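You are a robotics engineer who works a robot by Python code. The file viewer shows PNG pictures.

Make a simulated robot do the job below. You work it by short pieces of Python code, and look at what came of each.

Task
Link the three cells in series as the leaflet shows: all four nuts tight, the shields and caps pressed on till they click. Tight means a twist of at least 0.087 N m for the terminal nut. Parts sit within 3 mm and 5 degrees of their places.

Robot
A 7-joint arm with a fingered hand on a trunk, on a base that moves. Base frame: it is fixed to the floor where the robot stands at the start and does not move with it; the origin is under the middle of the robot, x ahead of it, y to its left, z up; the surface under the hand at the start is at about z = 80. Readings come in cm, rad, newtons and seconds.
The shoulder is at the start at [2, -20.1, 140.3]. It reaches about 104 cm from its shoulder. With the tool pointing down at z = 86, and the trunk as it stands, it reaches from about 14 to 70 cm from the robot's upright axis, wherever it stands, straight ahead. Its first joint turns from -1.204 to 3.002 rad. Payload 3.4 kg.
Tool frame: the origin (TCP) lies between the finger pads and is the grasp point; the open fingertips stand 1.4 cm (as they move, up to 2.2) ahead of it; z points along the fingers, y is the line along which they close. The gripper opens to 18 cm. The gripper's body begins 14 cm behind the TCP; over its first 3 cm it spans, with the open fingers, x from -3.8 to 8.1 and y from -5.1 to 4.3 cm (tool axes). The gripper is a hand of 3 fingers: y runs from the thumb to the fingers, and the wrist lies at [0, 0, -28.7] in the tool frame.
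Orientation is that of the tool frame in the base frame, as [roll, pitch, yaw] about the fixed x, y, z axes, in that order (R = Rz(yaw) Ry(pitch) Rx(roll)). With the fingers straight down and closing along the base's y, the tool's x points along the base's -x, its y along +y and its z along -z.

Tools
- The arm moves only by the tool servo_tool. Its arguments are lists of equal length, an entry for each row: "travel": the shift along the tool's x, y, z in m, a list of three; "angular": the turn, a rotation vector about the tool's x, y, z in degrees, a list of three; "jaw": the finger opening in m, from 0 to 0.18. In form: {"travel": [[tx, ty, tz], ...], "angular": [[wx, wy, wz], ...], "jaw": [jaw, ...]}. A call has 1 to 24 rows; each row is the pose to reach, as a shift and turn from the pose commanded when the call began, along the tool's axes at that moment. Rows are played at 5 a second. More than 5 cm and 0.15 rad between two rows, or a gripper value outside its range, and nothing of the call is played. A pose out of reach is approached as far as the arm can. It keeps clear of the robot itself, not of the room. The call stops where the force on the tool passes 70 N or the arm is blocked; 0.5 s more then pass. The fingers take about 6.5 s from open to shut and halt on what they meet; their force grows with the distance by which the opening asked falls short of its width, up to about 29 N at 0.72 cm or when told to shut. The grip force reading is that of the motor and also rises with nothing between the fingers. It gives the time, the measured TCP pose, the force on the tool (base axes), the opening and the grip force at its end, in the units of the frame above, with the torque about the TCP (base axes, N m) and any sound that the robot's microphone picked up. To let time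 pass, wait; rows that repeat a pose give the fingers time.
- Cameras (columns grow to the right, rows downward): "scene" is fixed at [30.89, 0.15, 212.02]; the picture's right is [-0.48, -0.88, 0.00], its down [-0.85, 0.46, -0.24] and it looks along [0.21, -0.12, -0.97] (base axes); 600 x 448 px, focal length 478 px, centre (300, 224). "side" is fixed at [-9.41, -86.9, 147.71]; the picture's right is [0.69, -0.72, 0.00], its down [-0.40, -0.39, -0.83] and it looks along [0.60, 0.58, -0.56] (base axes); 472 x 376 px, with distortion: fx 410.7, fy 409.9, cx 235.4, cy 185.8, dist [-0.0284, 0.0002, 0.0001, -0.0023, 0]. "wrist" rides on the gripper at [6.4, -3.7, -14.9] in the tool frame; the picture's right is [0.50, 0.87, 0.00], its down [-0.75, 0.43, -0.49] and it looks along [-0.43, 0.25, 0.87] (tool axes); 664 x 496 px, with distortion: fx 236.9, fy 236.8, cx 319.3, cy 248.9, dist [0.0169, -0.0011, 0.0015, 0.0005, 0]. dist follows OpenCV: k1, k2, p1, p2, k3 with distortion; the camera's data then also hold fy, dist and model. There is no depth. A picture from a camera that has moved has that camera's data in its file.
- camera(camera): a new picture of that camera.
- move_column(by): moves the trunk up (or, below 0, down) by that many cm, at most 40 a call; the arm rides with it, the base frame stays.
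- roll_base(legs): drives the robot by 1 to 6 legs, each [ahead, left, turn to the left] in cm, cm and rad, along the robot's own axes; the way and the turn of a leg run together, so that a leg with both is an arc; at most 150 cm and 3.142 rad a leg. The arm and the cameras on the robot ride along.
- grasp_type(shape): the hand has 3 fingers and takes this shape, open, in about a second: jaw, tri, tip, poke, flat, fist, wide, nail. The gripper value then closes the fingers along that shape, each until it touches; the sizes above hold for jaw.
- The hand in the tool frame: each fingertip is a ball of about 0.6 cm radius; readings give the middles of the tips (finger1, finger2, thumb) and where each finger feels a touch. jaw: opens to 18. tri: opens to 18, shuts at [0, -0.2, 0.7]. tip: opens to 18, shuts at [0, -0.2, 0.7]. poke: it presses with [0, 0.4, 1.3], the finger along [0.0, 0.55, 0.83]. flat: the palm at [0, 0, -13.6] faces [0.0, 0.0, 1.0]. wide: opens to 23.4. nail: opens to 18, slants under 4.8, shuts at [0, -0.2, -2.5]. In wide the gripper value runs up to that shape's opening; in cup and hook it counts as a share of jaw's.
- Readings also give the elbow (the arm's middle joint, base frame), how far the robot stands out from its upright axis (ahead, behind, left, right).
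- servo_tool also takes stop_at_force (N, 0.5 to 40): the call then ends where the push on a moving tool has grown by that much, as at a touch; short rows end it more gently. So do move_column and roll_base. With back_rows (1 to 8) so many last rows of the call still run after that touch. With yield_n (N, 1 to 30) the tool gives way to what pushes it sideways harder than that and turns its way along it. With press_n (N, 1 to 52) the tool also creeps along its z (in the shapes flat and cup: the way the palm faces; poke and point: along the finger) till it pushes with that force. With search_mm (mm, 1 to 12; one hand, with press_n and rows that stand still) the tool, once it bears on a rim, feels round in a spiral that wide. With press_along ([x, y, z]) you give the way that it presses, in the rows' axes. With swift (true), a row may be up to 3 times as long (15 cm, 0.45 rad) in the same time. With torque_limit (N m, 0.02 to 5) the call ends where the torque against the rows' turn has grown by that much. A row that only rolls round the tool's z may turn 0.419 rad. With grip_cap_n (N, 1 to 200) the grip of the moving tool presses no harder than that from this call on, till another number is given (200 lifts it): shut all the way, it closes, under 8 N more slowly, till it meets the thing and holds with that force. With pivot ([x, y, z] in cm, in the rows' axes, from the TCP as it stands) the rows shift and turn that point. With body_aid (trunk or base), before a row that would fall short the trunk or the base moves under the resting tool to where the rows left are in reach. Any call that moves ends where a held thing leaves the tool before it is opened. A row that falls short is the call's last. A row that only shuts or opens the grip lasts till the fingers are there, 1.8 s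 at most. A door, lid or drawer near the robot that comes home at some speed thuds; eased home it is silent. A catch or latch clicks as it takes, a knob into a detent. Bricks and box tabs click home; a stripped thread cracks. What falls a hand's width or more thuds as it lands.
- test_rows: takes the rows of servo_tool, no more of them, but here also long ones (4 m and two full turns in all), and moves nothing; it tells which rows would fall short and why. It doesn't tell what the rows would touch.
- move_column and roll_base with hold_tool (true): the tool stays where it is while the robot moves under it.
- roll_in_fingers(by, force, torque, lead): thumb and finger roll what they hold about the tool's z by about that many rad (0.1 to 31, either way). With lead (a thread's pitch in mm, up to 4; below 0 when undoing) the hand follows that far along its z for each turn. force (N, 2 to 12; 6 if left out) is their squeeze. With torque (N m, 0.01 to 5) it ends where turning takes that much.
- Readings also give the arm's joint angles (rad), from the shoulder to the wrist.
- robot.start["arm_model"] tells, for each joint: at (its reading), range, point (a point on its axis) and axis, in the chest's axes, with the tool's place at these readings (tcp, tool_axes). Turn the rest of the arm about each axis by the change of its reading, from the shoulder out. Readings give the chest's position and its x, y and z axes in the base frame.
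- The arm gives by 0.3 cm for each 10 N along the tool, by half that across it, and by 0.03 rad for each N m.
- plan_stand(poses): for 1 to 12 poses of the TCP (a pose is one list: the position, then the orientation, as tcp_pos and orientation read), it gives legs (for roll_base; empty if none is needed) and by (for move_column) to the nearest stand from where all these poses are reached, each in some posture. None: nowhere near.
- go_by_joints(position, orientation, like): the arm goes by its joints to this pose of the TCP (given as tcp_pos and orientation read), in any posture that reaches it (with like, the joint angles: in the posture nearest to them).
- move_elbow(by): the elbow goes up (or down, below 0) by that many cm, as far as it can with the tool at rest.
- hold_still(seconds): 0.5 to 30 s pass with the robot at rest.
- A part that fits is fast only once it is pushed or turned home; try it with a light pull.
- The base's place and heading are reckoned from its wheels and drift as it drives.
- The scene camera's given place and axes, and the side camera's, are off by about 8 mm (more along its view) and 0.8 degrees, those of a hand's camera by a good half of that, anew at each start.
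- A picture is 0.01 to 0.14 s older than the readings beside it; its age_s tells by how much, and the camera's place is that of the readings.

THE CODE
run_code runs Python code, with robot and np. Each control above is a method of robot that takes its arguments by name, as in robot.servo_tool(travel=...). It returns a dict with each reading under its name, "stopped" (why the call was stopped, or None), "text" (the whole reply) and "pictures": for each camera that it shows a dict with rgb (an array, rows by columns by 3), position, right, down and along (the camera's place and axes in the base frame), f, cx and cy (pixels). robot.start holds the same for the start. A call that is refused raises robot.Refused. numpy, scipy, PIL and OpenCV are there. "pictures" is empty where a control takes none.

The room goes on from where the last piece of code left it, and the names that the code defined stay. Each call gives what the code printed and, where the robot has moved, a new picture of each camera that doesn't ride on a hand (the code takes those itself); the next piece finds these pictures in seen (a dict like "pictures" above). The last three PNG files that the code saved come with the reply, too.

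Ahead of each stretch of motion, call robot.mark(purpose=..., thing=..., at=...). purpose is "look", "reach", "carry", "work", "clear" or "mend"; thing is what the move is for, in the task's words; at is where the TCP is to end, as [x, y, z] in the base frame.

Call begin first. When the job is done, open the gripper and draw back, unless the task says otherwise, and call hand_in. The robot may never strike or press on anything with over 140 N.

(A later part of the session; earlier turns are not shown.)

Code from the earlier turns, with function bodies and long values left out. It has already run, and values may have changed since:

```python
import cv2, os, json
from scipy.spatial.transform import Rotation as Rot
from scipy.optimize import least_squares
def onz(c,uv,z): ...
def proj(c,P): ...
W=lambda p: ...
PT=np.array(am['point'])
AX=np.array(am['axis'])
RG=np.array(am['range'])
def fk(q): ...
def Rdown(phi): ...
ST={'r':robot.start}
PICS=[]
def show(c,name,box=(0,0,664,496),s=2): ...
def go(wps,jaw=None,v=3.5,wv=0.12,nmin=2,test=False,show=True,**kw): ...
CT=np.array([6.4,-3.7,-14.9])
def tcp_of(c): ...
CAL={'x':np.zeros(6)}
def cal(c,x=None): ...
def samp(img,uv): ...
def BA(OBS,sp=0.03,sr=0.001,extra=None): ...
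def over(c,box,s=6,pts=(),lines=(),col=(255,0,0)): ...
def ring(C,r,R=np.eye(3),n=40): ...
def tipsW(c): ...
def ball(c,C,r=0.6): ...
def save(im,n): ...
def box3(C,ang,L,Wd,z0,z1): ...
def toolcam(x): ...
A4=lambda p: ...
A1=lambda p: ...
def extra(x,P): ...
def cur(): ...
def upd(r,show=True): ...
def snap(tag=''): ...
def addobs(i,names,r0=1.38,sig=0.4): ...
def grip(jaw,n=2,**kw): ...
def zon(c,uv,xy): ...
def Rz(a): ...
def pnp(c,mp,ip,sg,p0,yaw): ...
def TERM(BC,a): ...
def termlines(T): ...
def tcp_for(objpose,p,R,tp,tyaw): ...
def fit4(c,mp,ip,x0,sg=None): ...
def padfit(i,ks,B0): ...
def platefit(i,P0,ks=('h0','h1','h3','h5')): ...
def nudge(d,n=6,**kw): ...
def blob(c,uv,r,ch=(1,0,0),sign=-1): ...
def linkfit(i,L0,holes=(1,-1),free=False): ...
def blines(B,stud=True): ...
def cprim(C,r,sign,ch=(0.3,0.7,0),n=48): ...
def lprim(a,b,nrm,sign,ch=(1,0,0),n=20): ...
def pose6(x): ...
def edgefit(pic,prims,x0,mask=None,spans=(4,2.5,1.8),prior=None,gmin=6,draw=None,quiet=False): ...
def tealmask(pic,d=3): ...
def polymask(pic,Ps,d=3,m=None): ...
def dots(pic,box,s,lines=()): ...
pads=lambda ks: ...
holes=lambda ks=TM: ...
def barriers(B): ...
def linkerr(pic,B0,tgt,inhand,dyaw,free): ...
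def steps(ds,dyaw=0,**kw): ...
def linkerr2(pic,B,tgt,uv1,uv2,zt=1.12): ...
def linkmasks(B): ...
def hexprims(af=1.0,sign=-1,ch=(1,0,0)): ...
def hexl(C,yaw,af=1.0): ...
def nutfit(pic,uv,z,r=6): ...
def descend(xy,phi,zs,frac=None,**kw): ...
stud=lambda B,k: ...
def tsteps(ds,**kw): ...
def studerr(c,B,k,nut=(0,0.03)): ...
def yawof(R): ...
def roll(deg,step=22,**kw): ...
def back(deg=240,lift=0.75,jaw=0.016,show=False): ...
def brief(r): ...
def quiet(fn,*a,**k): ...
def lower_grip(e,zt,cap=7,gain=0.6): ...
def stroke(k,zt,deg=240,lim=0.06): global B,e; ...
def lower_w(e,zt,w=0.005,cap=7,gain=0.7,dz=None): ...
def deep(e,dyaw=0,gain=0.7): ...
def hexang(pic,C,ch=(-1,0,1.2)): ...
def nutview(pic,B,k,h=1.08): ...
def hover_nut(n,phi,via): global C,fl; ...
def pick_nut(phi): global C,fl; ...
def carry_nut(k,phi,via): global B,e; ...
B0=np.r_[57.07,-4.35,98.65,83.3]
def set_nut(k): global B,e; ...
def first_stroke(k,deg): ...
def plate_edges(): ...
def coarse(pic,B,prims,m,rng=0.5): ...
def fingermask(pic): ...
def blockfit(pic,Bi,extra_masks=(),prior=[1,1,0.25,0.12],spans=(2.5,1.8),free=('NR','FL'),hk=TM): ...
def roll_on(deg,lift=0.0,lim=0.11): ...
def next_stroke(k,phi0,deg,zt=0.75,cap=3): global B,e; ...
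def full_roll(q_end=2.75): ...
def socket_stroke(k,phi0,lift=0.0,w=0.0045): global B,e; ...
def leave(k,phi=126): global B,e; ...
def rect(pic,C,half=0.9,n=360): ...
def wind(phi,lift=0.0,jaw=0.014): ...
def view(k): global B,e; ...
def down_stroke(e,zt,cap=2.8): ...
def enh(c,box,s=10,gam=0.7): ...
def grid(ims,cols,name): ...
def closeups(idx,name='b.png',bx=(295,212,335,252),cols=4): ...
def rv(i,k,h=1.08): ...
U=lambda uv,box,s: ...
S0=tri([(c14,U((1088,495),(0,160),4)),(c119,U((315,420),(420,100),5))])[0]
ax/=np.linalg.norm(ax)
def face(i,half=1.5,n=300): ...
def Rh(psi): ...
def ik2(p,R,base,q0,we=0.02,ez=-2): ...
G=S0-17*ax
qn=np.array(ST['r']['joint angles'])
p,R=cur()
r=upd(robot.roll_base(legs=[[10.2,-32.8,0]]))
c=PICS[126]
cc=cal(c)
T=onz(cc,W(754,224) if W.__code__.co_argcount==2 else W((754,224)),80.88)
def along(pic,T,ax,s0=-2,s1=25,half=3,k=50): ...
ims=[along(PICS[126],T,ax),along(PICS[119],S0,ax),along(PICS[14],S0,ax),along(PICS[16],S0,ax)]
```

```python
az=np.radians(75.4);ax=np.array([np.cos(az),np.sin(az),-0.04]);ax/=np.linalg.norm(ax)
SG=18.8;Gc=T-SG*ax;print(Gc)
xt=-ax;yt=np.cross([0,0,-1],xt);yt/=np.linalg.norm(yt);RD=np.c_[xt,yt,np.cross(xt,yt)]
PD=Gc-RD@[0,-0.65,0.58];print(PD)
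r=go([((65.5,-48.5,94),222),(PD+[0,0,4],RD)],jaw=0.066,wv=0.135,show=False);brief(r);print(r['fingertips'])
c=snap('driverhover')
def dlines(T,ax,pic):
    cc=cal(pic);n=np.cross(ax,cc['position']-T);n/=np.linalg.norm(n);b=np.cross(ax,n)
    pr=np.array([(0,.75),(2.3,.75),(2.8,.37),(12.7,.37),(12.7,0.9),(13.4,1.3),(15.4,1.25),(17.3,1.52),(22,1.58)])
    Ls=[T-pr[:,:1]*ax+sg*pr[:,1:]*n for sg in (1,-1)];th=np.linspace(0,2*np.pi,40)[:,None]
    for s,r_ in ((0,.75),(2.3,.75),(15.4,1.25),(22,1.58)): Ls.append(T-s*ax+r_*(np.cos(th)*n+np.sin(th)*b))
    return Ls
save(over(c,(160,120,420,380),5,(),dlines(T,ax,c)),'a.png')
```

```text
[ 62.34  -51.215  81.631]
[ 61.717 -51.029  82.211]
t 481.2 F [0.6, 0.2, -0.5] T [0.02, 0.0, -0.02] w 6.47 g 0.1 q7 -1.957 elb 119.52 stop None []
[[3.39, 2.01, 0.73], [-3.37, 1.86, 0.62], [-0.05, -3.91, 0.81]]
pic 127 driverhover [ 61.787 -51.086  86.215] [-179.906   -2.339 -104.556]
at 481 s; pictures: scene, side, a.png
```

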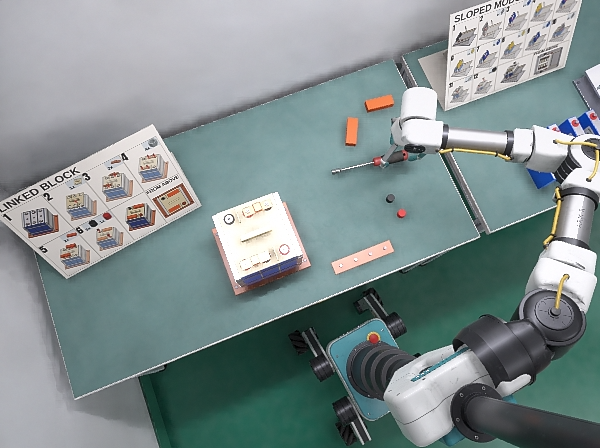

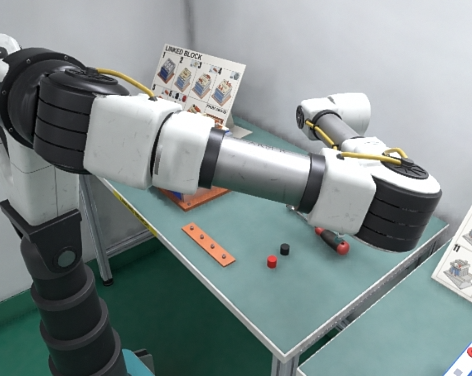

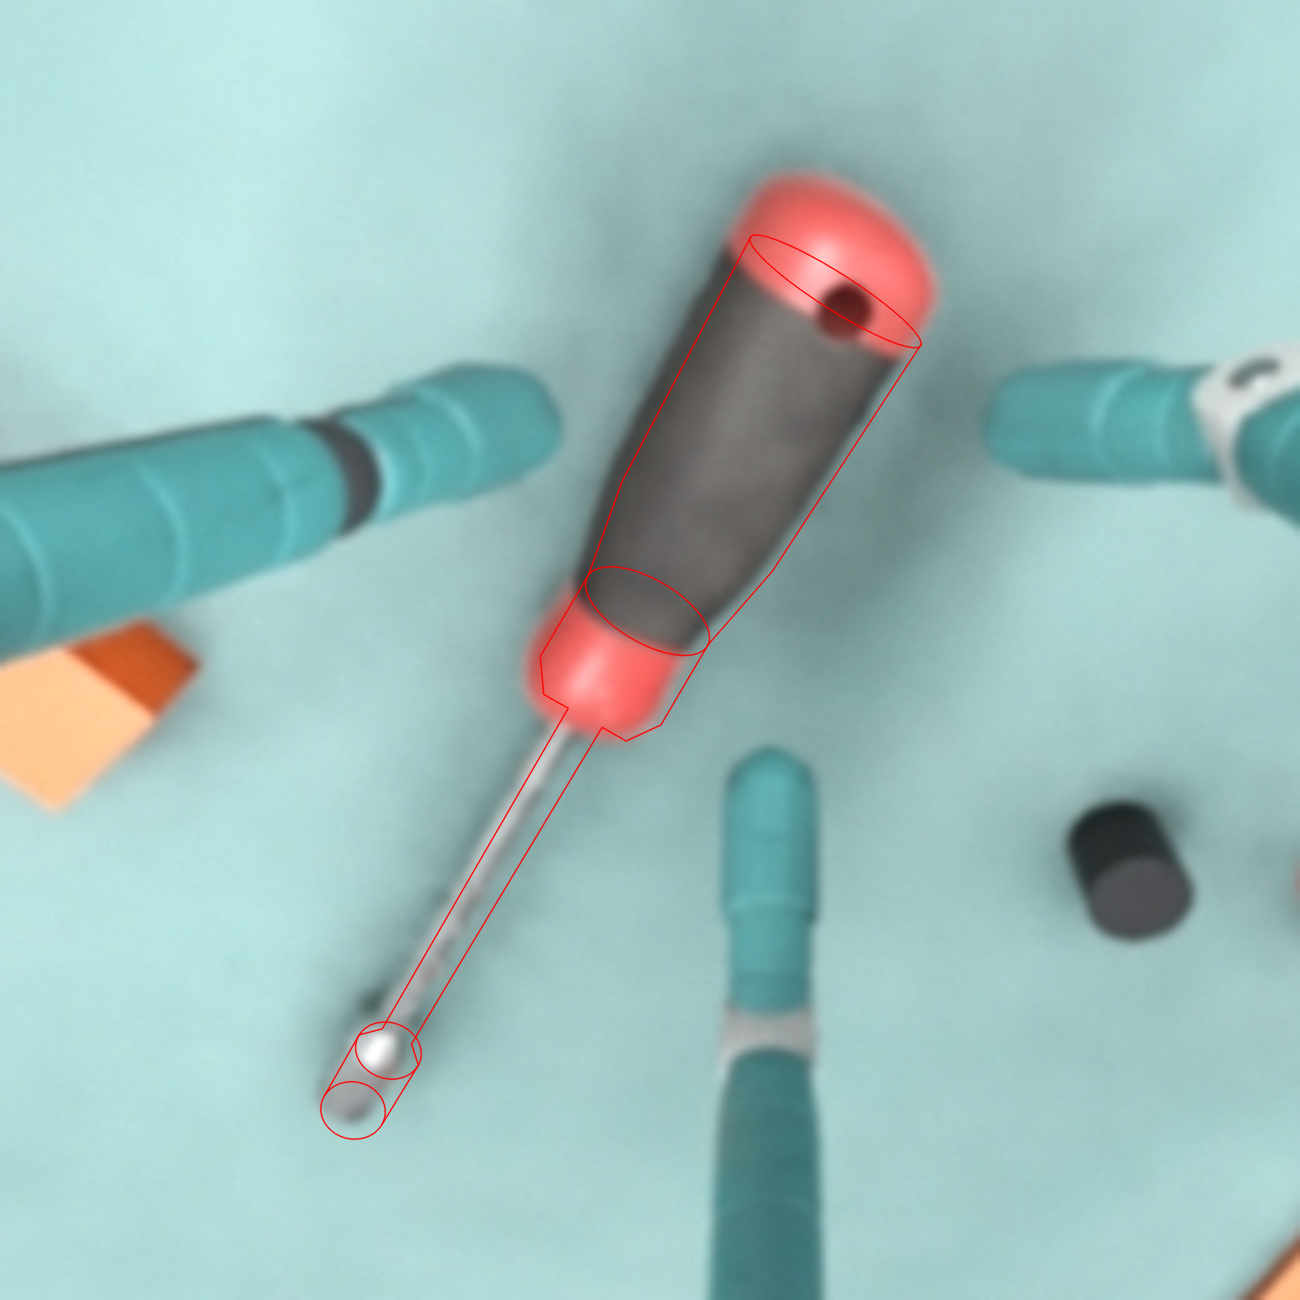

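```python
PD=PD+RD@[0,-0.22,0];T=T+RD@[0,-0.22,0]
r=go([(PD,RD)],v=1.2,show=False,stop_at_force=6);brief(r)
c=snap('driverdown')
if not r['stopped']:
    r=quiet(grip,0.0,4,grip_cap_n=20);brief(r);print(r['fingertips'],r.get('touch'))
    c2=snap('drivergrip')
    grid([over(c,(180,120,420,400),3,(),dlines(T,ax,c)),over(c2,(180,120,420,400),3,(),dlines(T,ax,c2))],2,'a.png')
```

```text
t 483.4 F [-0.2, 0.7, 0.1] T [-0.01, 0.01, -0.02] w 6.47 g 0.1 q7 -1.967 elb 117.77 stop None []
pic 128 driverdown [ 61.901 -51.011  82.141] [ 179.991   -2.348 -104.56 ]
t 485.7 F [-0.6, -0.1, -0.7] T [-0.03, 0.02, -0.03] w 3.86 g 13.8 q7 -1.965 elb 117.77 stop None []
[[1.58, 1.25, 0.54], [-1.52, 1.05, 0.52], [-0.04, -2.71, 0.67]] [[1.46, 1.03, 0.59], [-1.49, 0.7, 0.53], [-0.03, -2.27, 0.66]]
pic 129 drivergrip [ 61.9   -51.024  82.115] [ 179.986   -2.405 -104.599]
at 486 s; pictures: scene, side, a.png
```

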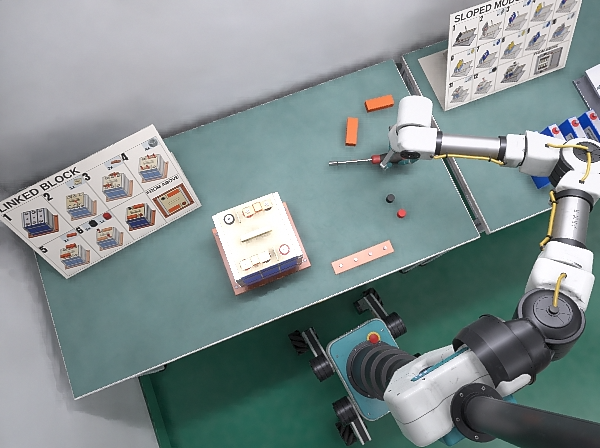

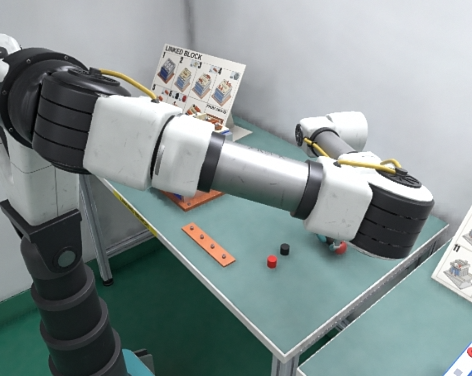

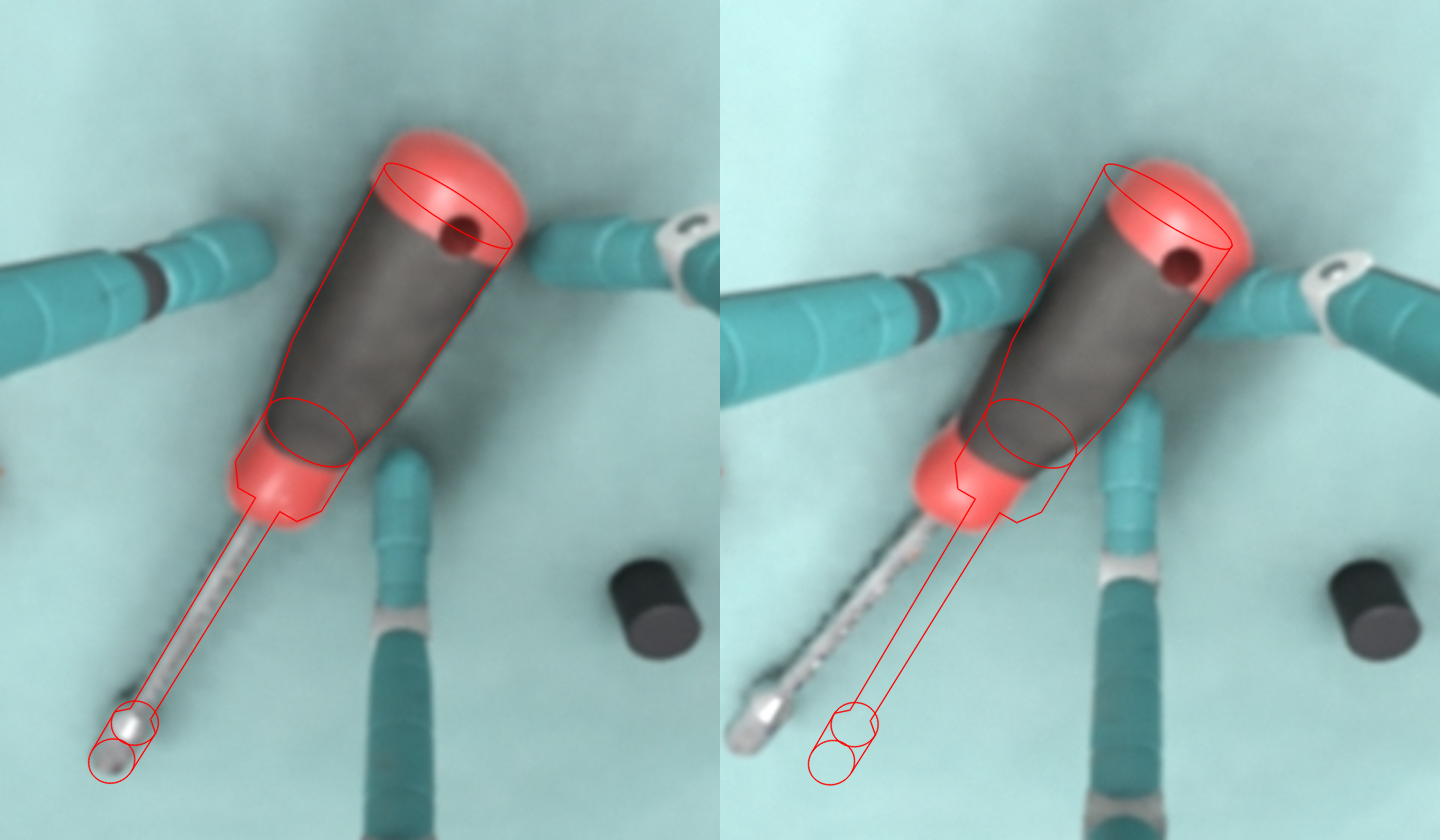

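```python
t=stud(B0,'FR');robot.mark(purpose='carry',thing='nut driver',at=[t[0],t[1],118])
r=quiet(steps,[(0,0,z) for z in (0.2,0.6,1.3,2.2,3.2,4.0)]);brief(r);print(r['fingertips'],r.get('touch'))
c3=snap('driverlift')
grid([over(c2,(170,120,410,400),3),over(c3,(170,120,410,400),3)],2,'a.png')
```

```text
t 487.5 F [1.1, -0.6, -0.4] T [-0.08, 0.06, 0.0] w 3.8 g 19.8 q7 -1.962 elb 118.81 stop None []
[[1.63, 1.01, 0.51], [-1.47, 1.02, 0.48], [-0.04, -2.71, 0.67]] [[1.63, 0.71, 0.35], [-1.31, 0.59, 0.5], [0.04, -2.4, 0.69]]
pic 130 driverlift [ 61.999 -51.183  86.212] [ 179.975   -2.351 -104.498]
at 487 s; pictures: scene, side, a.png
```

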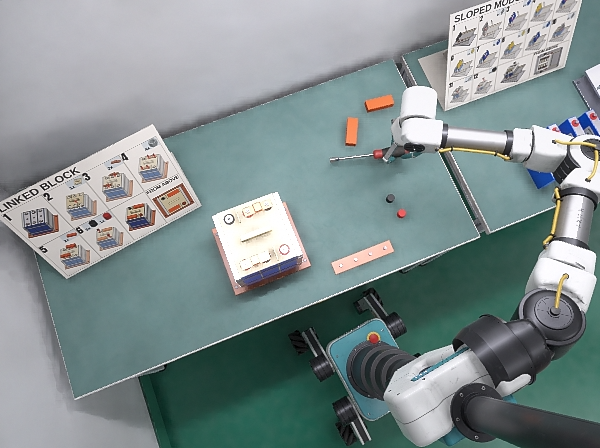

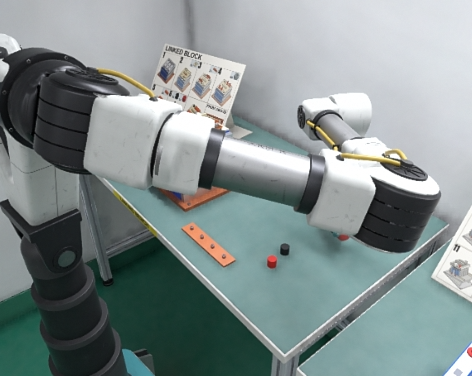

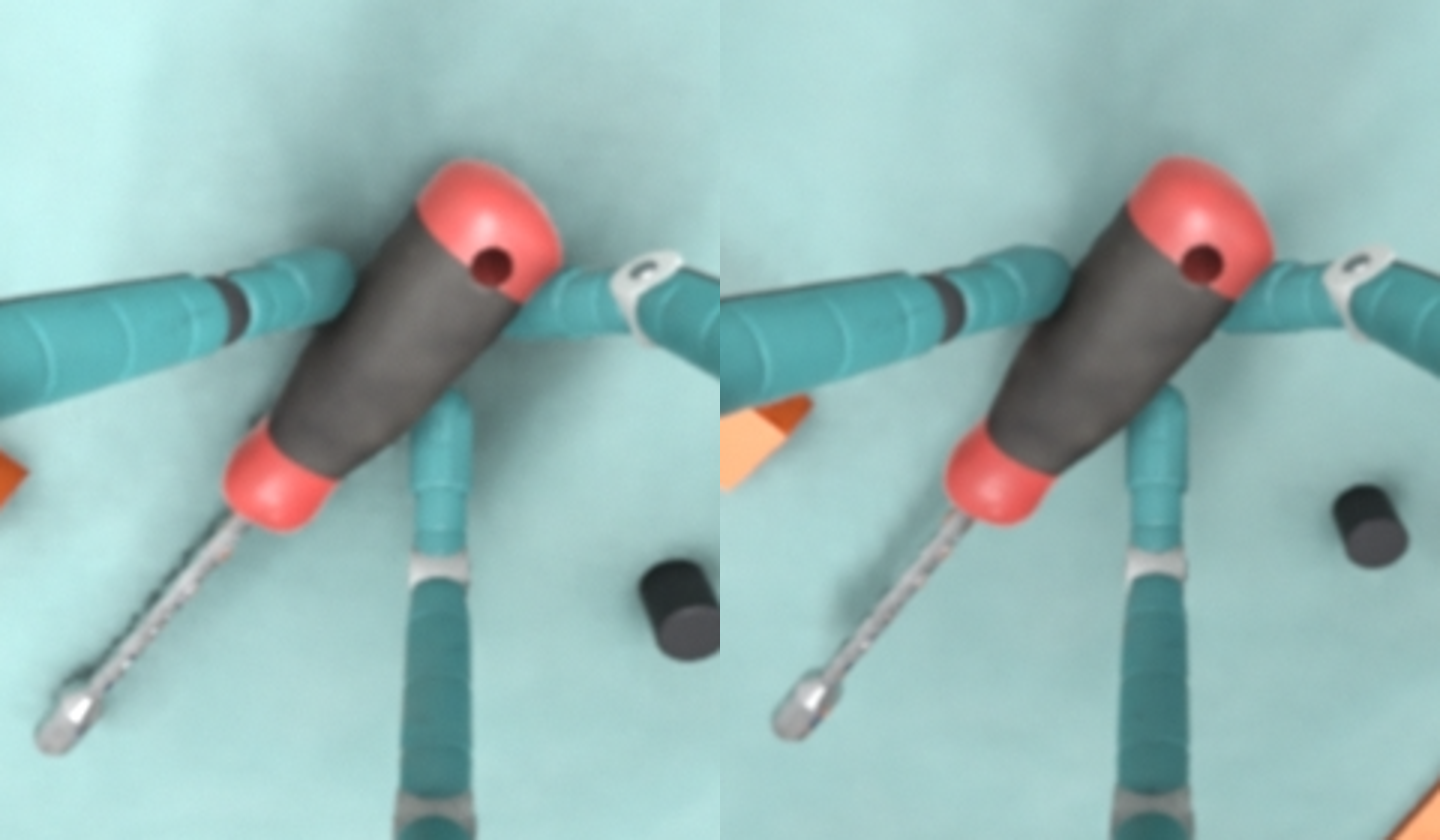

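```python
grid([over(PICS[i],(175,330,235,395),8) for i in (128,129,130)],3,'a.png')
grid([along(PICS[i],T,ax) for i in (126,127,128)],1,'b.png')
```

```text
at 487 s; pictures: a.png, b.png
```

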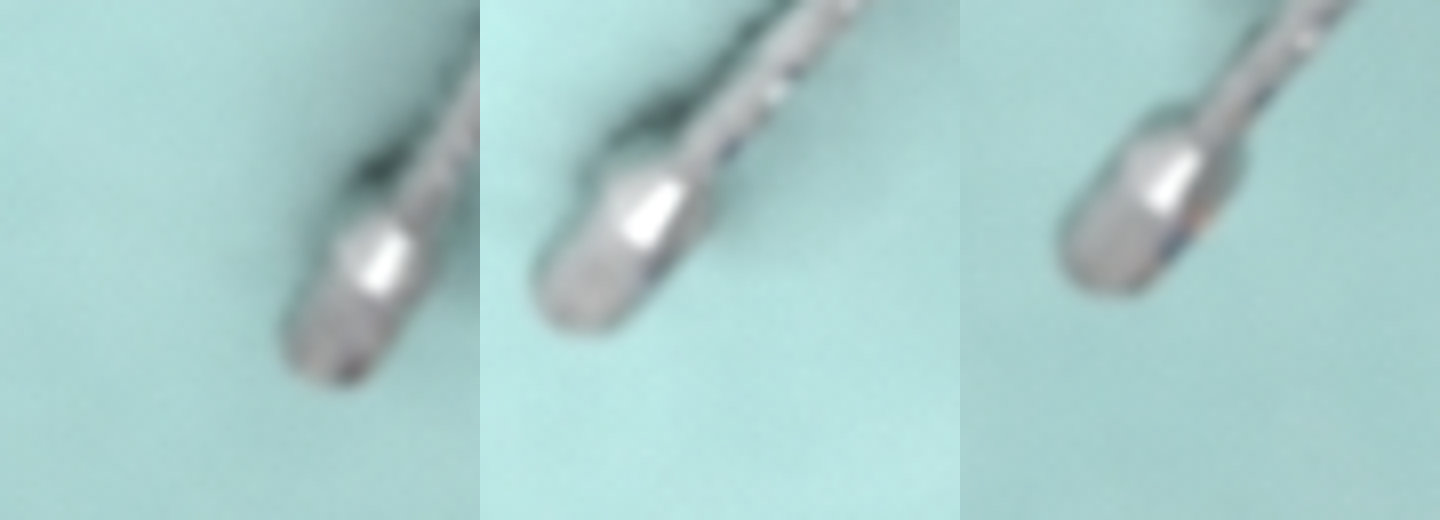

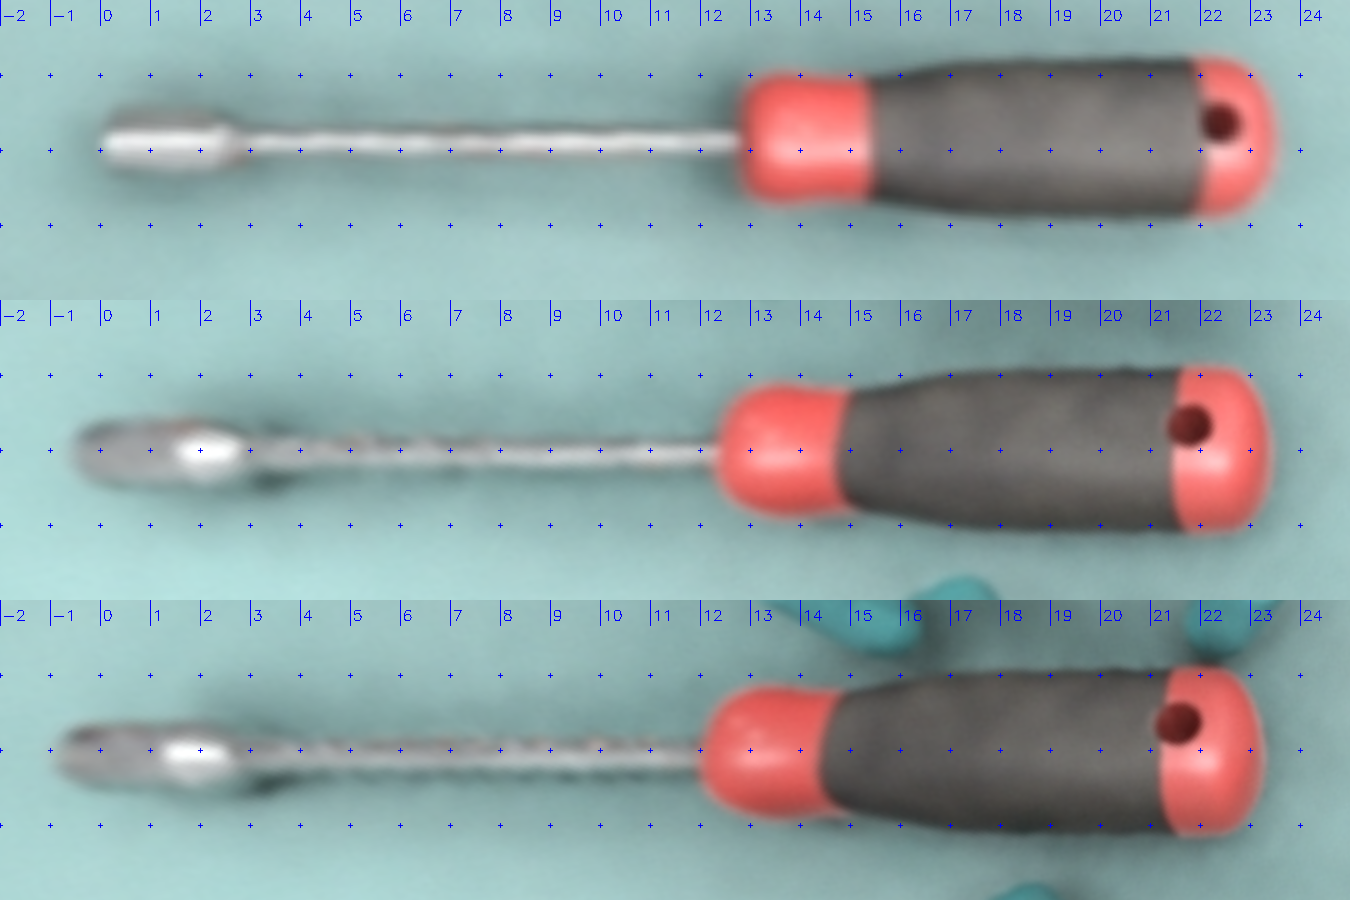

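```python
from scipy.ndimage import gaussian_filter1d
# profile nodes (s,r)
NODES=np.array([(0,.70),(2.1,.70),(2.7,.35),(12.7,.35),(12.72,0.75),(12.95,1.15),(13.5,1.32),(14.3,1.28),(15.15,1.24),(16.2,1.42),(17.3,1.57),(19.5,1.61),(21.8,1.62),(22.4,1.58),(22.85,1.35),(23.15,0.95),(23.35,0.4),(23.38,0.05)])
def dframe(x,pic):
    a=np.array([1,x[3],x[4]]);a=a/np.linalg.norm(a);u=np.cross([0,0,1],a);u/=np.linalg.norm(u);v=np.cross(a,u)
    R=pic['R'];return pic['p']+R@(x[:3]-SG*a),R@a,R@u,R@v
def dpts(x,pic,nodes,t,th):
    o,a,u,v=dframe(x,pic);i=np.arange(len(nodes));s=np.interp(t,i,nodes[:,0]);r=np.interp(t,i,nodes[:,1])
    return o+s[:,None]*a+r[:,None]*(np.cos(th)[:,None]*u+np.sin(th)[:,None]*v)
def dmodel(x,pic,nodes):
    cc=cal(pic);o,a,u,v=dframe(x,pic);d=cc['position']-o;th0=np.arctan2(d@v,d@u)
    seg=np.linalg.norm(np.diff(nodes,axis=0),axis=1);ts=np.concatenate([i+np.arange(0,1,1/max(2,int(l/0.1))) for i,l in enumerate(seg)])
    ths=th0+np.radians(np.arange(-180,180,3));TT,HH=np.meshgrid(ts,ths,indexing='ij')
    uv=proj(cc,dpts(x,pic,nodes,TT.ravel(),HH.ravel())).reshape(*TT.shape,2)
    K=6;M=np.zeros((496*K,664*K),np.uint8)
    for i in range(len(ts)-1): cv2.fillConvexPoly(M,cv2.convexHull(np.round(np.vstack([uv[i],uv[i+1]])*K).astype(np.int32)),1)
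    ct=max(cv2.findContours(M,cv2.RETR_EXTERNAL,cv2.CHAIN_APPROX_NONE)[0],key=len)[:,0]/K
    tn=gaussian_filter1d(ct,6,axis=0,order=1,mode='wrap');n=np.c_[tn[:,1],-tn[:,0]];n/=np.linalg.norm(n,axis=1)[:,None]
    ct,n=ct[::7],n[::7]
    from scipy.spatial import cKDTree
    _,j=cKDTree(uv.reshape(-1,2)).query(ct);t,th=TT.ravel()[j],HH.ravel()[j]
    keep=(t<0.9)|(t>4.3);t,th,n=t[keep],th[keep],n[keep]
    for tb in (8,12):
        h=th0+np.radians(np.arange(-60,61,4));tt=np.full(len(h),float(tb));q=proj(cc,dpts(x,pic,nodes,tt,h+0.01))-proj(cc,dpts(x,pic,nodes,tt,h));q/=np.linalg.norm(q,axis=1)[:,None]
        t,th,n=np.r_[t,tt],np.r_[th,h],np.vstack([n,np.c_[q[:,1],-q[:,0]]])
    dmodel.mask=M[::K,::K]>0;dmodel.ct=ct
    return t,th,n
def dmeas(x,pic,nodes,sp):
    t,th,n=dmodel(x,pic,nodes);uv=proj(cal(pic),dpts(x,pic,nodes,t,th));ss=np.arange(-sp-2,sp+2.01,0.1);Q=uv[:,None]+n[:,None]*ss[None,:,None]
    g=np.sqrt(sum(gaussian_filter1d(samp(pic['rgb'][...,k].astype(float),Q),6,axis=1,order=1)**2 for k in range(3)))[:,20:-20]*10;s2=ss[20:-20];k=g.argmax(1)
    ok=(g.max(1)>8)&(k>0)&(k<len(s2)-1);return t[ok],th[ok],n[ok],(uv+n*s2[k][:,None])[ok]
def dres(x,pic,nodes,m):
    t,th,n,E=m;return ((proj(cal(pic),dpts(x,pic,nodes,t,th))-E)*n).sum(1)
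def world2x(T,ax,pic):
    a=pic['R'].T@(-ax);return np.r_[pic['R'].T@(T-SG*ax-pic['p']),a[1]/a[0],a[2]/a[0]]
def lying(y,pic):
    a=np.array([np.cos(y[2]),np.sin(y[2]),-0.042]);a/=np.linalg.norm(a);return world2x(np.array([y[0],y[1],80.82]),a,pic)
ids=(126,127,128,119);Y=np.array([[T[0],T[1],az]]*4);Y[0,0]-=0.2;Y[3,0]-=0.15;nodes=NODES.copy()
for sp in (3,2,1.5,1.5):
    ms=[dmeas(lying(y,PICS[i]),PICS[i],nodes,sp) for y,i in zip(Y,ids)]
    def f(z):
        nd=z[12:].reshape(-1,2)
        return np.concatenate([dres(lying(z[3*j:3*j+3],PICS[i]),PICS[i],nd,ms[j])*(1 if i in (127,128) else 0.6) for j,i in enumerate(ids)]+[((nd-NODES)*[3,2]).ravel(),[100*nd[0,0]]])
    s=least_squares(f,np.r_[Y.ravel(),nodes.ravel()],loss='soft_l1',f_scale=0.3,max_nfev=12);Y=s.x[:12].reshape(4,3);nodes=s.x[12:].reshape(-1,2)
print(Y,np.median(np.abs(s.fun)));print(nodes.round(2).tolist())
def dfit(pic,x,spans=(3,2,1.5),zp=None):
    for sp in spans:
        m=dmeas(x,pic,nodes,sp);x0=x.copy()
        s=least_squares(lambda y:np.r_[dres(y,pic,nodes,m),np.full(30,(y[2]-zp)*2) if zp is not None else []],x,loss='cauchy',f_scale=max(0.3,sp/5));x=s.x
    a=np.array([1,x[3],x[4]]);a/=np.linalg.norm(a);dfit.m=m;dfit.r=s.fun[:len(m[0])];dmodel(x,pic,nodes)
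    print('driver grip',x[:3],'angles',np.degrees(np.arctan(x[3:])),'tip',x[:3]-SG*a,'n',len(m[0]),(m[0]<1).sum(),'med',np.median(np.abs(dfit.r)).round(2));return x
def dshow(pic,box,s,lines=()):
    im=over(pic,box,s,(),lines,(0,200,0));Tt=lambda u:np.round(((u+0.5-np.array(box[:2]))*s-0.5)*16).astype(np.int32)
    cv2.polylines(im,[Tt(dmodel.ct)],True,(255,0,0),1,cv2.LINE_AA,4)
    for E,r_ in zip(dfit.m[3],dfit.r): cv2.circle(im,tuple(Tt(E).tolist()),20,(0,0,255) if abs(r_)<0.6 else (255,0,255),-1,cv2.LINE_AA,4)
    return im
print(lying(Y[2],PICS[128]));x=dfit(PICS[128],lying(Y[2],PICS[128]));i1=dshow(PICS[128],(170,150,370,390),3)
x=dfit(PICS[129],np.array([-0.5,-0.7,0.5,0.2,0.0]),(6,4,3,2,1.5));print(dframe(x,PICS[129])[:2])
DX=dfit(PICS[130],x+[0,0,0,-0.03,-0.03],(6,4,3,2,1.5));i2=dshow(PICS[130],(170,150,370,390),3);grid([i1,i2],2,'a.png')
```

```text
[[ 68.081 -33.025   1.266]
 [ 67.216 -33.484   1.314]
 [ 67.309 -33.366   1.313]
 [ 67.229 -33.026   1.308]] 0.20586484315092068
[[0.0, 0.74], [2.09, 0.51], [2.7, 0.35], [12.7, 0.35], [12.72, 0.75], [12.73, 1.16], [13.29, 1.31], [14.32, 1.22], [14.95, 1.23], [16.24, 1.49], [17.21, 1.62], [19.47, 1.65], [21.36, 1.66], [22.23, 1.64], [22.56, 1.42], [22.83, 0.95], [23.07, 0.25], [23.37, 0.03]]
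[ 0.323 -0.725  0.546  0.004 -0.001]
driver grip [ 0.329 -0.726  0.53 ] angles [ 0.235 -0.158] tip [-18.471  -0.803   0.581] n 335 30 med 0.28
driver grip [-0.106 -0.667  0.401] angles [ 8.846 -0.333] tip [-18.682  -3.557   0.509] n 306 36 med 0.3
(array([ 70.042, -33.878,  80.822]), array([-0.398, -0.916,  0.047]))
driver grip [-0.178 -0.777  0.551] angles [ 7.707 -1.902] tip [-18.798  -3.296   1.169] n 313 33 med 0.29
at 487 s; pictures: a.png
```

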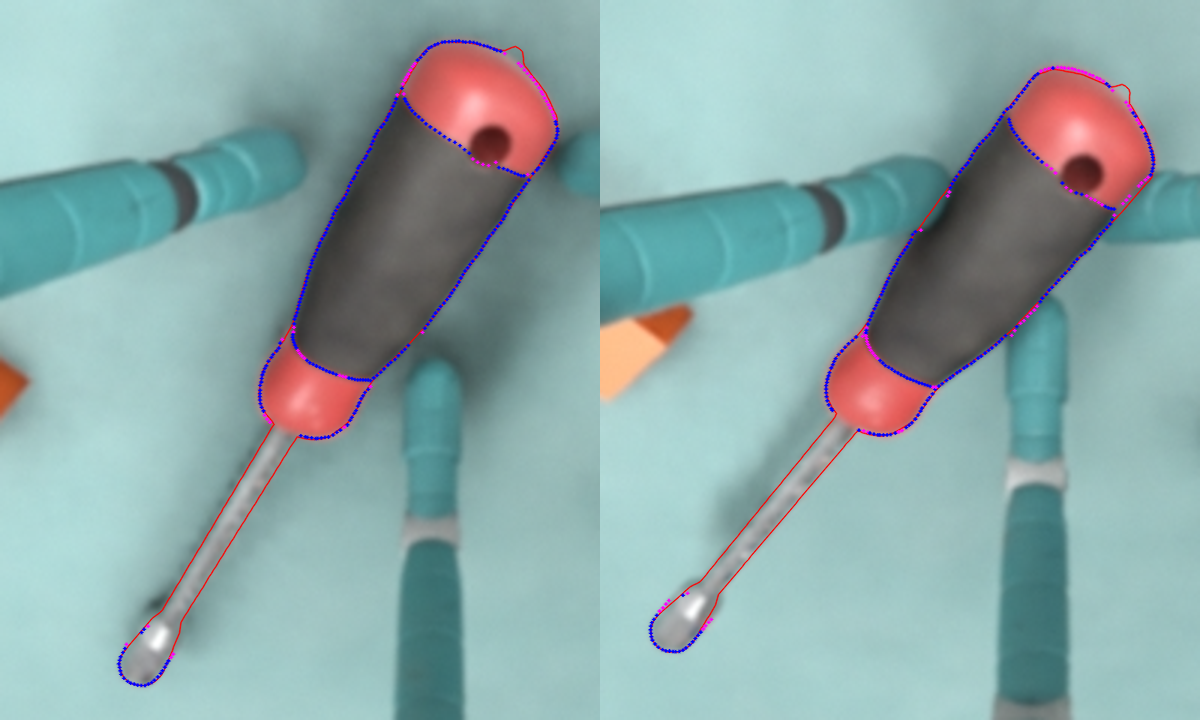

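```python
nodes[1]=(2.1,0.70);nodes[0]=(0,0.72);nodes[-2]=(23.02,0.45);nodes[-1]=(23.08,0.03)
CAMT=CT+CAL['x'][:3];KS={'k':1.018}
def dpose(x):
    a=np.array([1,x[3],x[4]]);a/=np.linalg.norm(a);tp=x[:3]-SG*a;return CAMT+KS['k']*(tp-CAMT),a
def holeang(pic,x):
    o,a,u,v=dframe(x,pic);th=np.radians(np.arange(-60,60,0.5));g=cv2.GaussianBlur(pic['rgb'][...,1].astype(float),(0,0),3.5);best=None
    for s_ in np.arange(21.3,22.3,0.05):
        P=o+s_*a+1.62*(np.cos(th)[:,None]*(-v)+np.sin(th)[:,None]*u);I=samp(g,proj(cal(pic),P))
        if best is None or I.min()<best[0]: best=(I.min(),s_,np.degrees(th[I.argmin()]))
    return best[2]
x128=dfit(PICS[128],lying(Y[2],PICS[128]));DX=dfit(PICS[130],DX)
print('hole angle',holeang(PICS[128],x128),holeang(PICS[127],lying(Y[1],PICS[127])),holeang(PICS[130],DX))
def dR(psi,x):
    tp,a=dpose(x);u=np.cross([0,0,1],a);u/=np.linalg.norm(u);v=np.cross(a,u);return Rh(psi)@np.c_[a,u,v].T
def dtcp(tip,psi,x):
    R=dR(psi,x);return np.array(tip)-R@dpose(x)[0],R
q0=np.array(ST['r']['joint angles']);ch=np.array(ST['r']['chest position']);print(q0,ch)
for dz in (0,12):
    base=ch+[0,0,dz]
    for k in ('FR','FM','NM','NL'):
        qq=np.array([1.2,0.3,-1.0,1.3,2.5,-1.5,0.3]);out=[]
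        for psi in range(135,20,-15):
            qq,er,el=ik2(*dtcp(stud(B0,k)+[0,0,1],psi,DX),base,qq,we=0.1);out.append('%d:q4 %.2f q5 %.2f q6 %.2f el %.0f%s'%(psi,qq[3],qq[4],qq[5],el[2],'!' if er>0.1 else ''))
        print(dz,k,' | '.join(out))
```

```text
driver grip [ 0.313 -0.721  0.554] angles [ 0.292 -0.029] tip [-18.486  -0.817   0.563] n 340 32 med 0.28
driver grip [-0.195 -0.773  0.578] angles [ 7.769 -1.771] tip [-18.813  -3.313   1.154] n 312 33 med 0.27
hole angle 8.5 10.0 3.0000000000000004
[ 1.213  1.011 -1.415  1.934  1.302 -1.525 -1.962] [  9.24 -21.31 127.19]
0 FR 135:q4 0.63 q5 2.54 q6 -1.96 el 122 | 120:q4 1.15 q5 2.74 q6 -1.47 el 120 | 105:q4 1.50 q5 2.84 q6 -1.04 el 122 | 90:q4 1.81 q5 2.86 q6 -0.61 el 123 | 75:q4 2.08 q5 2.86 q6 -0.16 el 126 | 60:q4 2.31 q5 2.86 q6 0.36 el 131 | 45:q4 2.47 q5 2.86 q6 1.05 el 145 | 30:q4 2.49 q5 2.86 q6 1.33 el 122!
0 FM 135:q4 0.41 q5 2.38 q6 -2.01 el 124! | 120:q4 1.10 q5 2.65 q6 -1.45 el 119 | 105:q4 1.47 q5 2.78 q6 -0.98 el 121 | 90:q4 1.79 q5 2.82 q6 -0.53 el 123 | 75:q4 2.05 q5 2.86 q6 -0.06 el 127 | 60:q4 2.26 q5 2.86 q6 0.48 el 133 | 45:q4 2.39 q5 2.86 q6 1.26 el 152! | 30:q4 2.39 q5 2.86 q6 1.27 el 104!
0 NM 135:q4 1.35 q5 2.76 q6 -1.46 el 119 | 120:q4 1.64 q5 2.86 q6 -1.06 el 122 | 105:q4 1.93 q5 2.86 q6 -0.66 el 123 | 90:q4 2.19 q5 2.86 q6 -0.23 el 126 | 75:q4 2.42 q5 2.86 q6 0.28 el 130 | 60:q4 2.51 q5 2.86 q6 0.74 el 134! | 45:q4 2.51 q5 2.86 q6 1.34 el 135! | 30:q4 2.51 q5 2.86 q6 1.78 el 113!
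0 NL 135:q4 1.25 q5 2.72 q6 -1.44 el 119 | 120:q4 1.57 q5 2.84 q6 -1.01 el 122 | 105:q4 1.87 q5 2.86 q6 -0.59 el 124 | 90:q4 2.14 q5 2.86 q6 -0.14 el 126 | 75:q4 2.36 q5 2.86 q6 0.38 el 132 | 60:q4 2.51 q5 2.86 q6 1.08 el 146 | 45:q4 2.51 q5 2.86 q6 1.35 el 120! | 30:q4 2.51 q5 2.86 q6 1.66 el 105!
12 FR 135:q4 0.43 q5 2.49 q6 -2.01 el 130! | 120:q4 0.98 q5 2.81 q6 -1.52 el 129 | 105:q4 1.38 q5 2.86 q6 -1.08 el 129 | 90:q4 1.70 q5 2.86 q6 -0.67 el 129 | 75:q4 1.97 q5 2.86 q6 -0.24 el 129 | 60:q4 2.19 q5 2.80 q6 0.23 el 129 | 45:q4 2.35 q5 2.75 q6 0.77 el 130 | 30:q4 2.40 q5 2.77 q6 1.33 el 132
12 FM 135:q4 0.37 q5 2.14 q6 -2.01 el 130! | 120:q4 0.95 q5 2.55 q6 -1.52 el 126 | 105:q4 1.34 q5 2.84 q6 -1.03 el 129 | 90:q4 1.66 q5 2.86 q6 -0.60 el 129 | 75:q4 1.93 q5 2.86 q6 -0.15 el 129 | 60:q4 2.15 q5 2.78 q6 0.34 el 129 | 45:q4 2.28 q5 2.76 q6 0.88 el 131 | 30:q4 2.30 q5 2.82 q6 1.40 el 133
12 NM 135:q4 1.21 q5 2.75 q6 -1.49 el 127 | 120:q4 1.53 q5 2.86 q6 -1.10 el 129 | 105:q4 1.82 q5 2.86 q6 -0.71 el 129 | 90:q4 2.07 q5 2.86 q6 -0.30 el 129 | 75:q4 2.29 q5 2.83 q6 0.14 el 129 | 60:q4 2.47 q5 2.71 q6 0.68 el 130 | 45:q4 2.51 q5 2.86 q6 0.90 el 114 | 30:q4 2.51 q5 2.71 q6 0.89 el 102
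12 NL 135:q4 1.10 q5 2.71 q6 -1.49 el 127 | 120:q4 1.45 q5 2.86 q6 -1.06 el 129 | 105:q4 1.76 q5 2.86 q6 -0.65 el 129 | 90:q4 2.02 q5 2.86 q6 -0.23 el 129 | 75:q4 2.24 q5 2.79 q6 0.25 el 129 | 60:q4 2.39 q5 2.72 q6 0.80 el 131 | 45:q4 2.44 q5 2.75 q6 1.37 el 132 | 30:q4 2.37 q5 2.86 q6 1.85 el 133
at 487 s; pictures: none, as the robot has not moved
```

```python
r=upd(robot.move_column(by=14),False);brief(r);print(r['fingertips'],r['tcp_pos'])
c=snap('driverup');DX=dfit(c,DX)
def chest():
    r=ST['r'];return np.array(r['chest position']),np.array(r['chest axes']).T
def jpath(q1,p1,R1,n=10,bulge=(0,0,0)):
    q0=np.array(ST['r']['joint angles']);ch,Rc=chest();p0,R0=cur();out=[]
    F=lambda q:(ch+Rc@fk(q)[0],Rc@fk(q)[1])
    a0,b0=F(q0);a1,b1=F(q1);e0=Rot.from_matrix(R0@b0.T).as_rotvec();e1=Rot.from_matrix(R1@b1.T).as_rotvec()
    for u in np.linspace(0,1,n+1)[1:]:
        q=q0+(q1-q0)*u;a,b=F(q);R=Rot.from_rotvec(e0*(1-u)+e1*u).as_matrix()@b;R=Rot.from_matrix(R).as_matrix();p=a+(p0-a0)*(1-u)+(p1-a1)*u+np.array(bulge)*4*u*(1-u)
        out.append((p,R));print(round(u,1),'tcp',p.round(1),'tip',(p+R@dpose(DX)[0]).round(1),'wrist',(p-28.7*R[:,2]).round(1),'elb',(ch+Rc@fk(q)[2][3]).round(1))
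    return out
p1,R1=dtcp(stud(B0,'FR')+[0,-0.5,5],107,DX)
q1,er,el=ik2(p1,R1,chest()[0],np.array([1.0,0.4,-1.0,1.4,2.3,-1.1,0.2]),we=0);print(q1,er,el)
wps=jpath(q1,p1,R1)
go(wps,test=True)
```

```text
t 489.7 F [-1.1, 0.7, 0.3] T [-0.05, 0.04, 0.0] w 3.89 g 20.2 q7 -2.014 elb 128.52 stop None []
[[1.52, 0.91, 0.47], [-1.58, 0.82, 0.51], [-0.04, -2.85, 0.76]] [61.98, -50.92, 100.2]
pic 131 driverup [ 61.925 -51.02  100.094] [ 179.883   -2.091 -104.511]
driver grip [-0.22  -0.919  0.561] angles [ 8.795 -2.173] tip [-18.786  -3.792   1.265] n 315 28 med 0.27
[ 0.98   0.509 -0.868  1.405  2.44  -1.249  0.117] 0.00026348675603946053 [ 40.559 -57.427 123.893]
0.1 tcp [ 61.8 -46.5  99.7] tip [ 73.9 -31.   98.9] wrist [ 63.7 -49.4 128.2] elb [ 33.1 -69.1 127.8]
0.2 tcp [ 61.5 -41.8  99.9] tip [ 76.8 -29.4  99.5] wrist [ 65.1 -48.7 127.6] elb [ 34.1 -67.9 127.2]
0.3 tcp [ 61.3 -37.  100.9] tip [ 78.8 -28.2  99.5] wrist [ 66.3 -47.8 127. ] elb [ 35.1 -66.7 126.7]
0.4 tcp [ 61.2 -32.4 102.4] tip [ 79.8 -27.   98.9] wrist [ 67.4 -46.8 126.4] elb [ 36.1 -65.5 126.1]
0.5 tcp [ 61.1 -27.8 104.7] tip [ 79.5 -25.6  98.1] wrist [ 68.5 -45.6 125.9] elb [ 37.  -64.2 125.6]
0.6 tcp [ 61.2 -23.6 107.5] tip [ 78.  -23.7  97.3] wrist [ 69.3 -44.4 125.5] elb [ 37.8 -62.8 125.1]
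0.7 tcp [ 61.4 -19.7 110.9] tip [ 75.3 -21.1  97. ] wrist [ 70.1 -43.1 125.1] elb [ 38.6 -61.4 124.7]
0.8 tcp [ 61.9 -16.3 114.7] tip [ 71.5 -17.9  97.6] wrist [ 70.8 -41.6 124.8] elb [ 39.4 -60.  124.3]
0.9 tcp [ 62.6 -13.4 118.9] tip [ 67.2 -14.2  99.8] wrist [ 71.4 -40.1 124.5] elb [ 40.1 -58.6 123.9]
1.0 tcp [ 63.6 -11.1 123.3] tip [ 62.5 -10.5 103.6] wrist [ 71.9 -38.5 124.4] elb [ 40.8 -57.1 123.6]
26 every row is in reach
fingertips at the last pose, as now bent (base frame): [[64.1, -10.2, 124.9], [64.5, -10.2, 121.8], [60.7, -11.1, 122.8]]
at 490 s; pictures: scene, side
```

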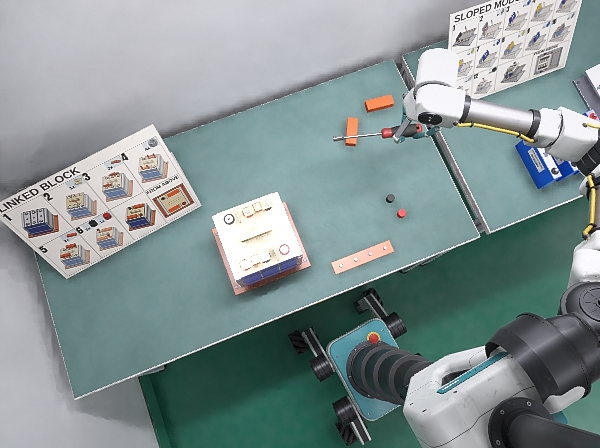

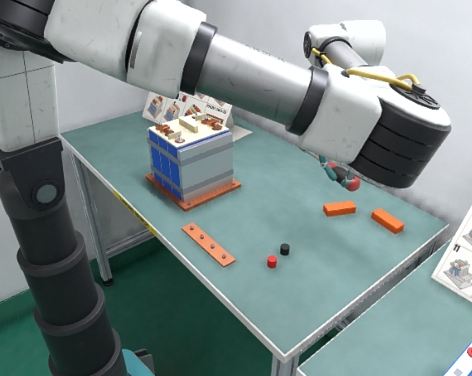

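```python
wps=quiet(jpath,q1,p1,R1,10,(0,0,7.5))
r=go(wps,wv=0.125,show=False);brief(r);print(r['fingertips'],r['joint angles'])
c=snap('driverover');DX=dfit(c,DX,(6,4,3,2,1.5))
save(dshow(c,(100,140,400,440),4,blines(B0)),'a.png')
```

```text
t 496.2 F [0.2, -0.2, 0.0] T [-0.03, 0.0, 0.03] w 3.93 g 20.3 q7 0.187 elb 122.16 stop None []
[[1.44, 0.96, 0.44], [-1.62, 0.68, 0.48], [-0.04, -2.85, 0.76]] [0.927, 0.482, -0.771, 1.44, 2.339, -1.271, 0.187]
pic 132 driverover [ 63.701 -10.95  123.206] [ 105.936  -80.888 -178.894]
driver grip [-0.249 -0.949  0.544] angles [ 9.783 -0.545] tip [-18.775  -4.144   0.72 ] n 299 23 med 0.29
at 496 s; pictures: scene, side, a.png
```

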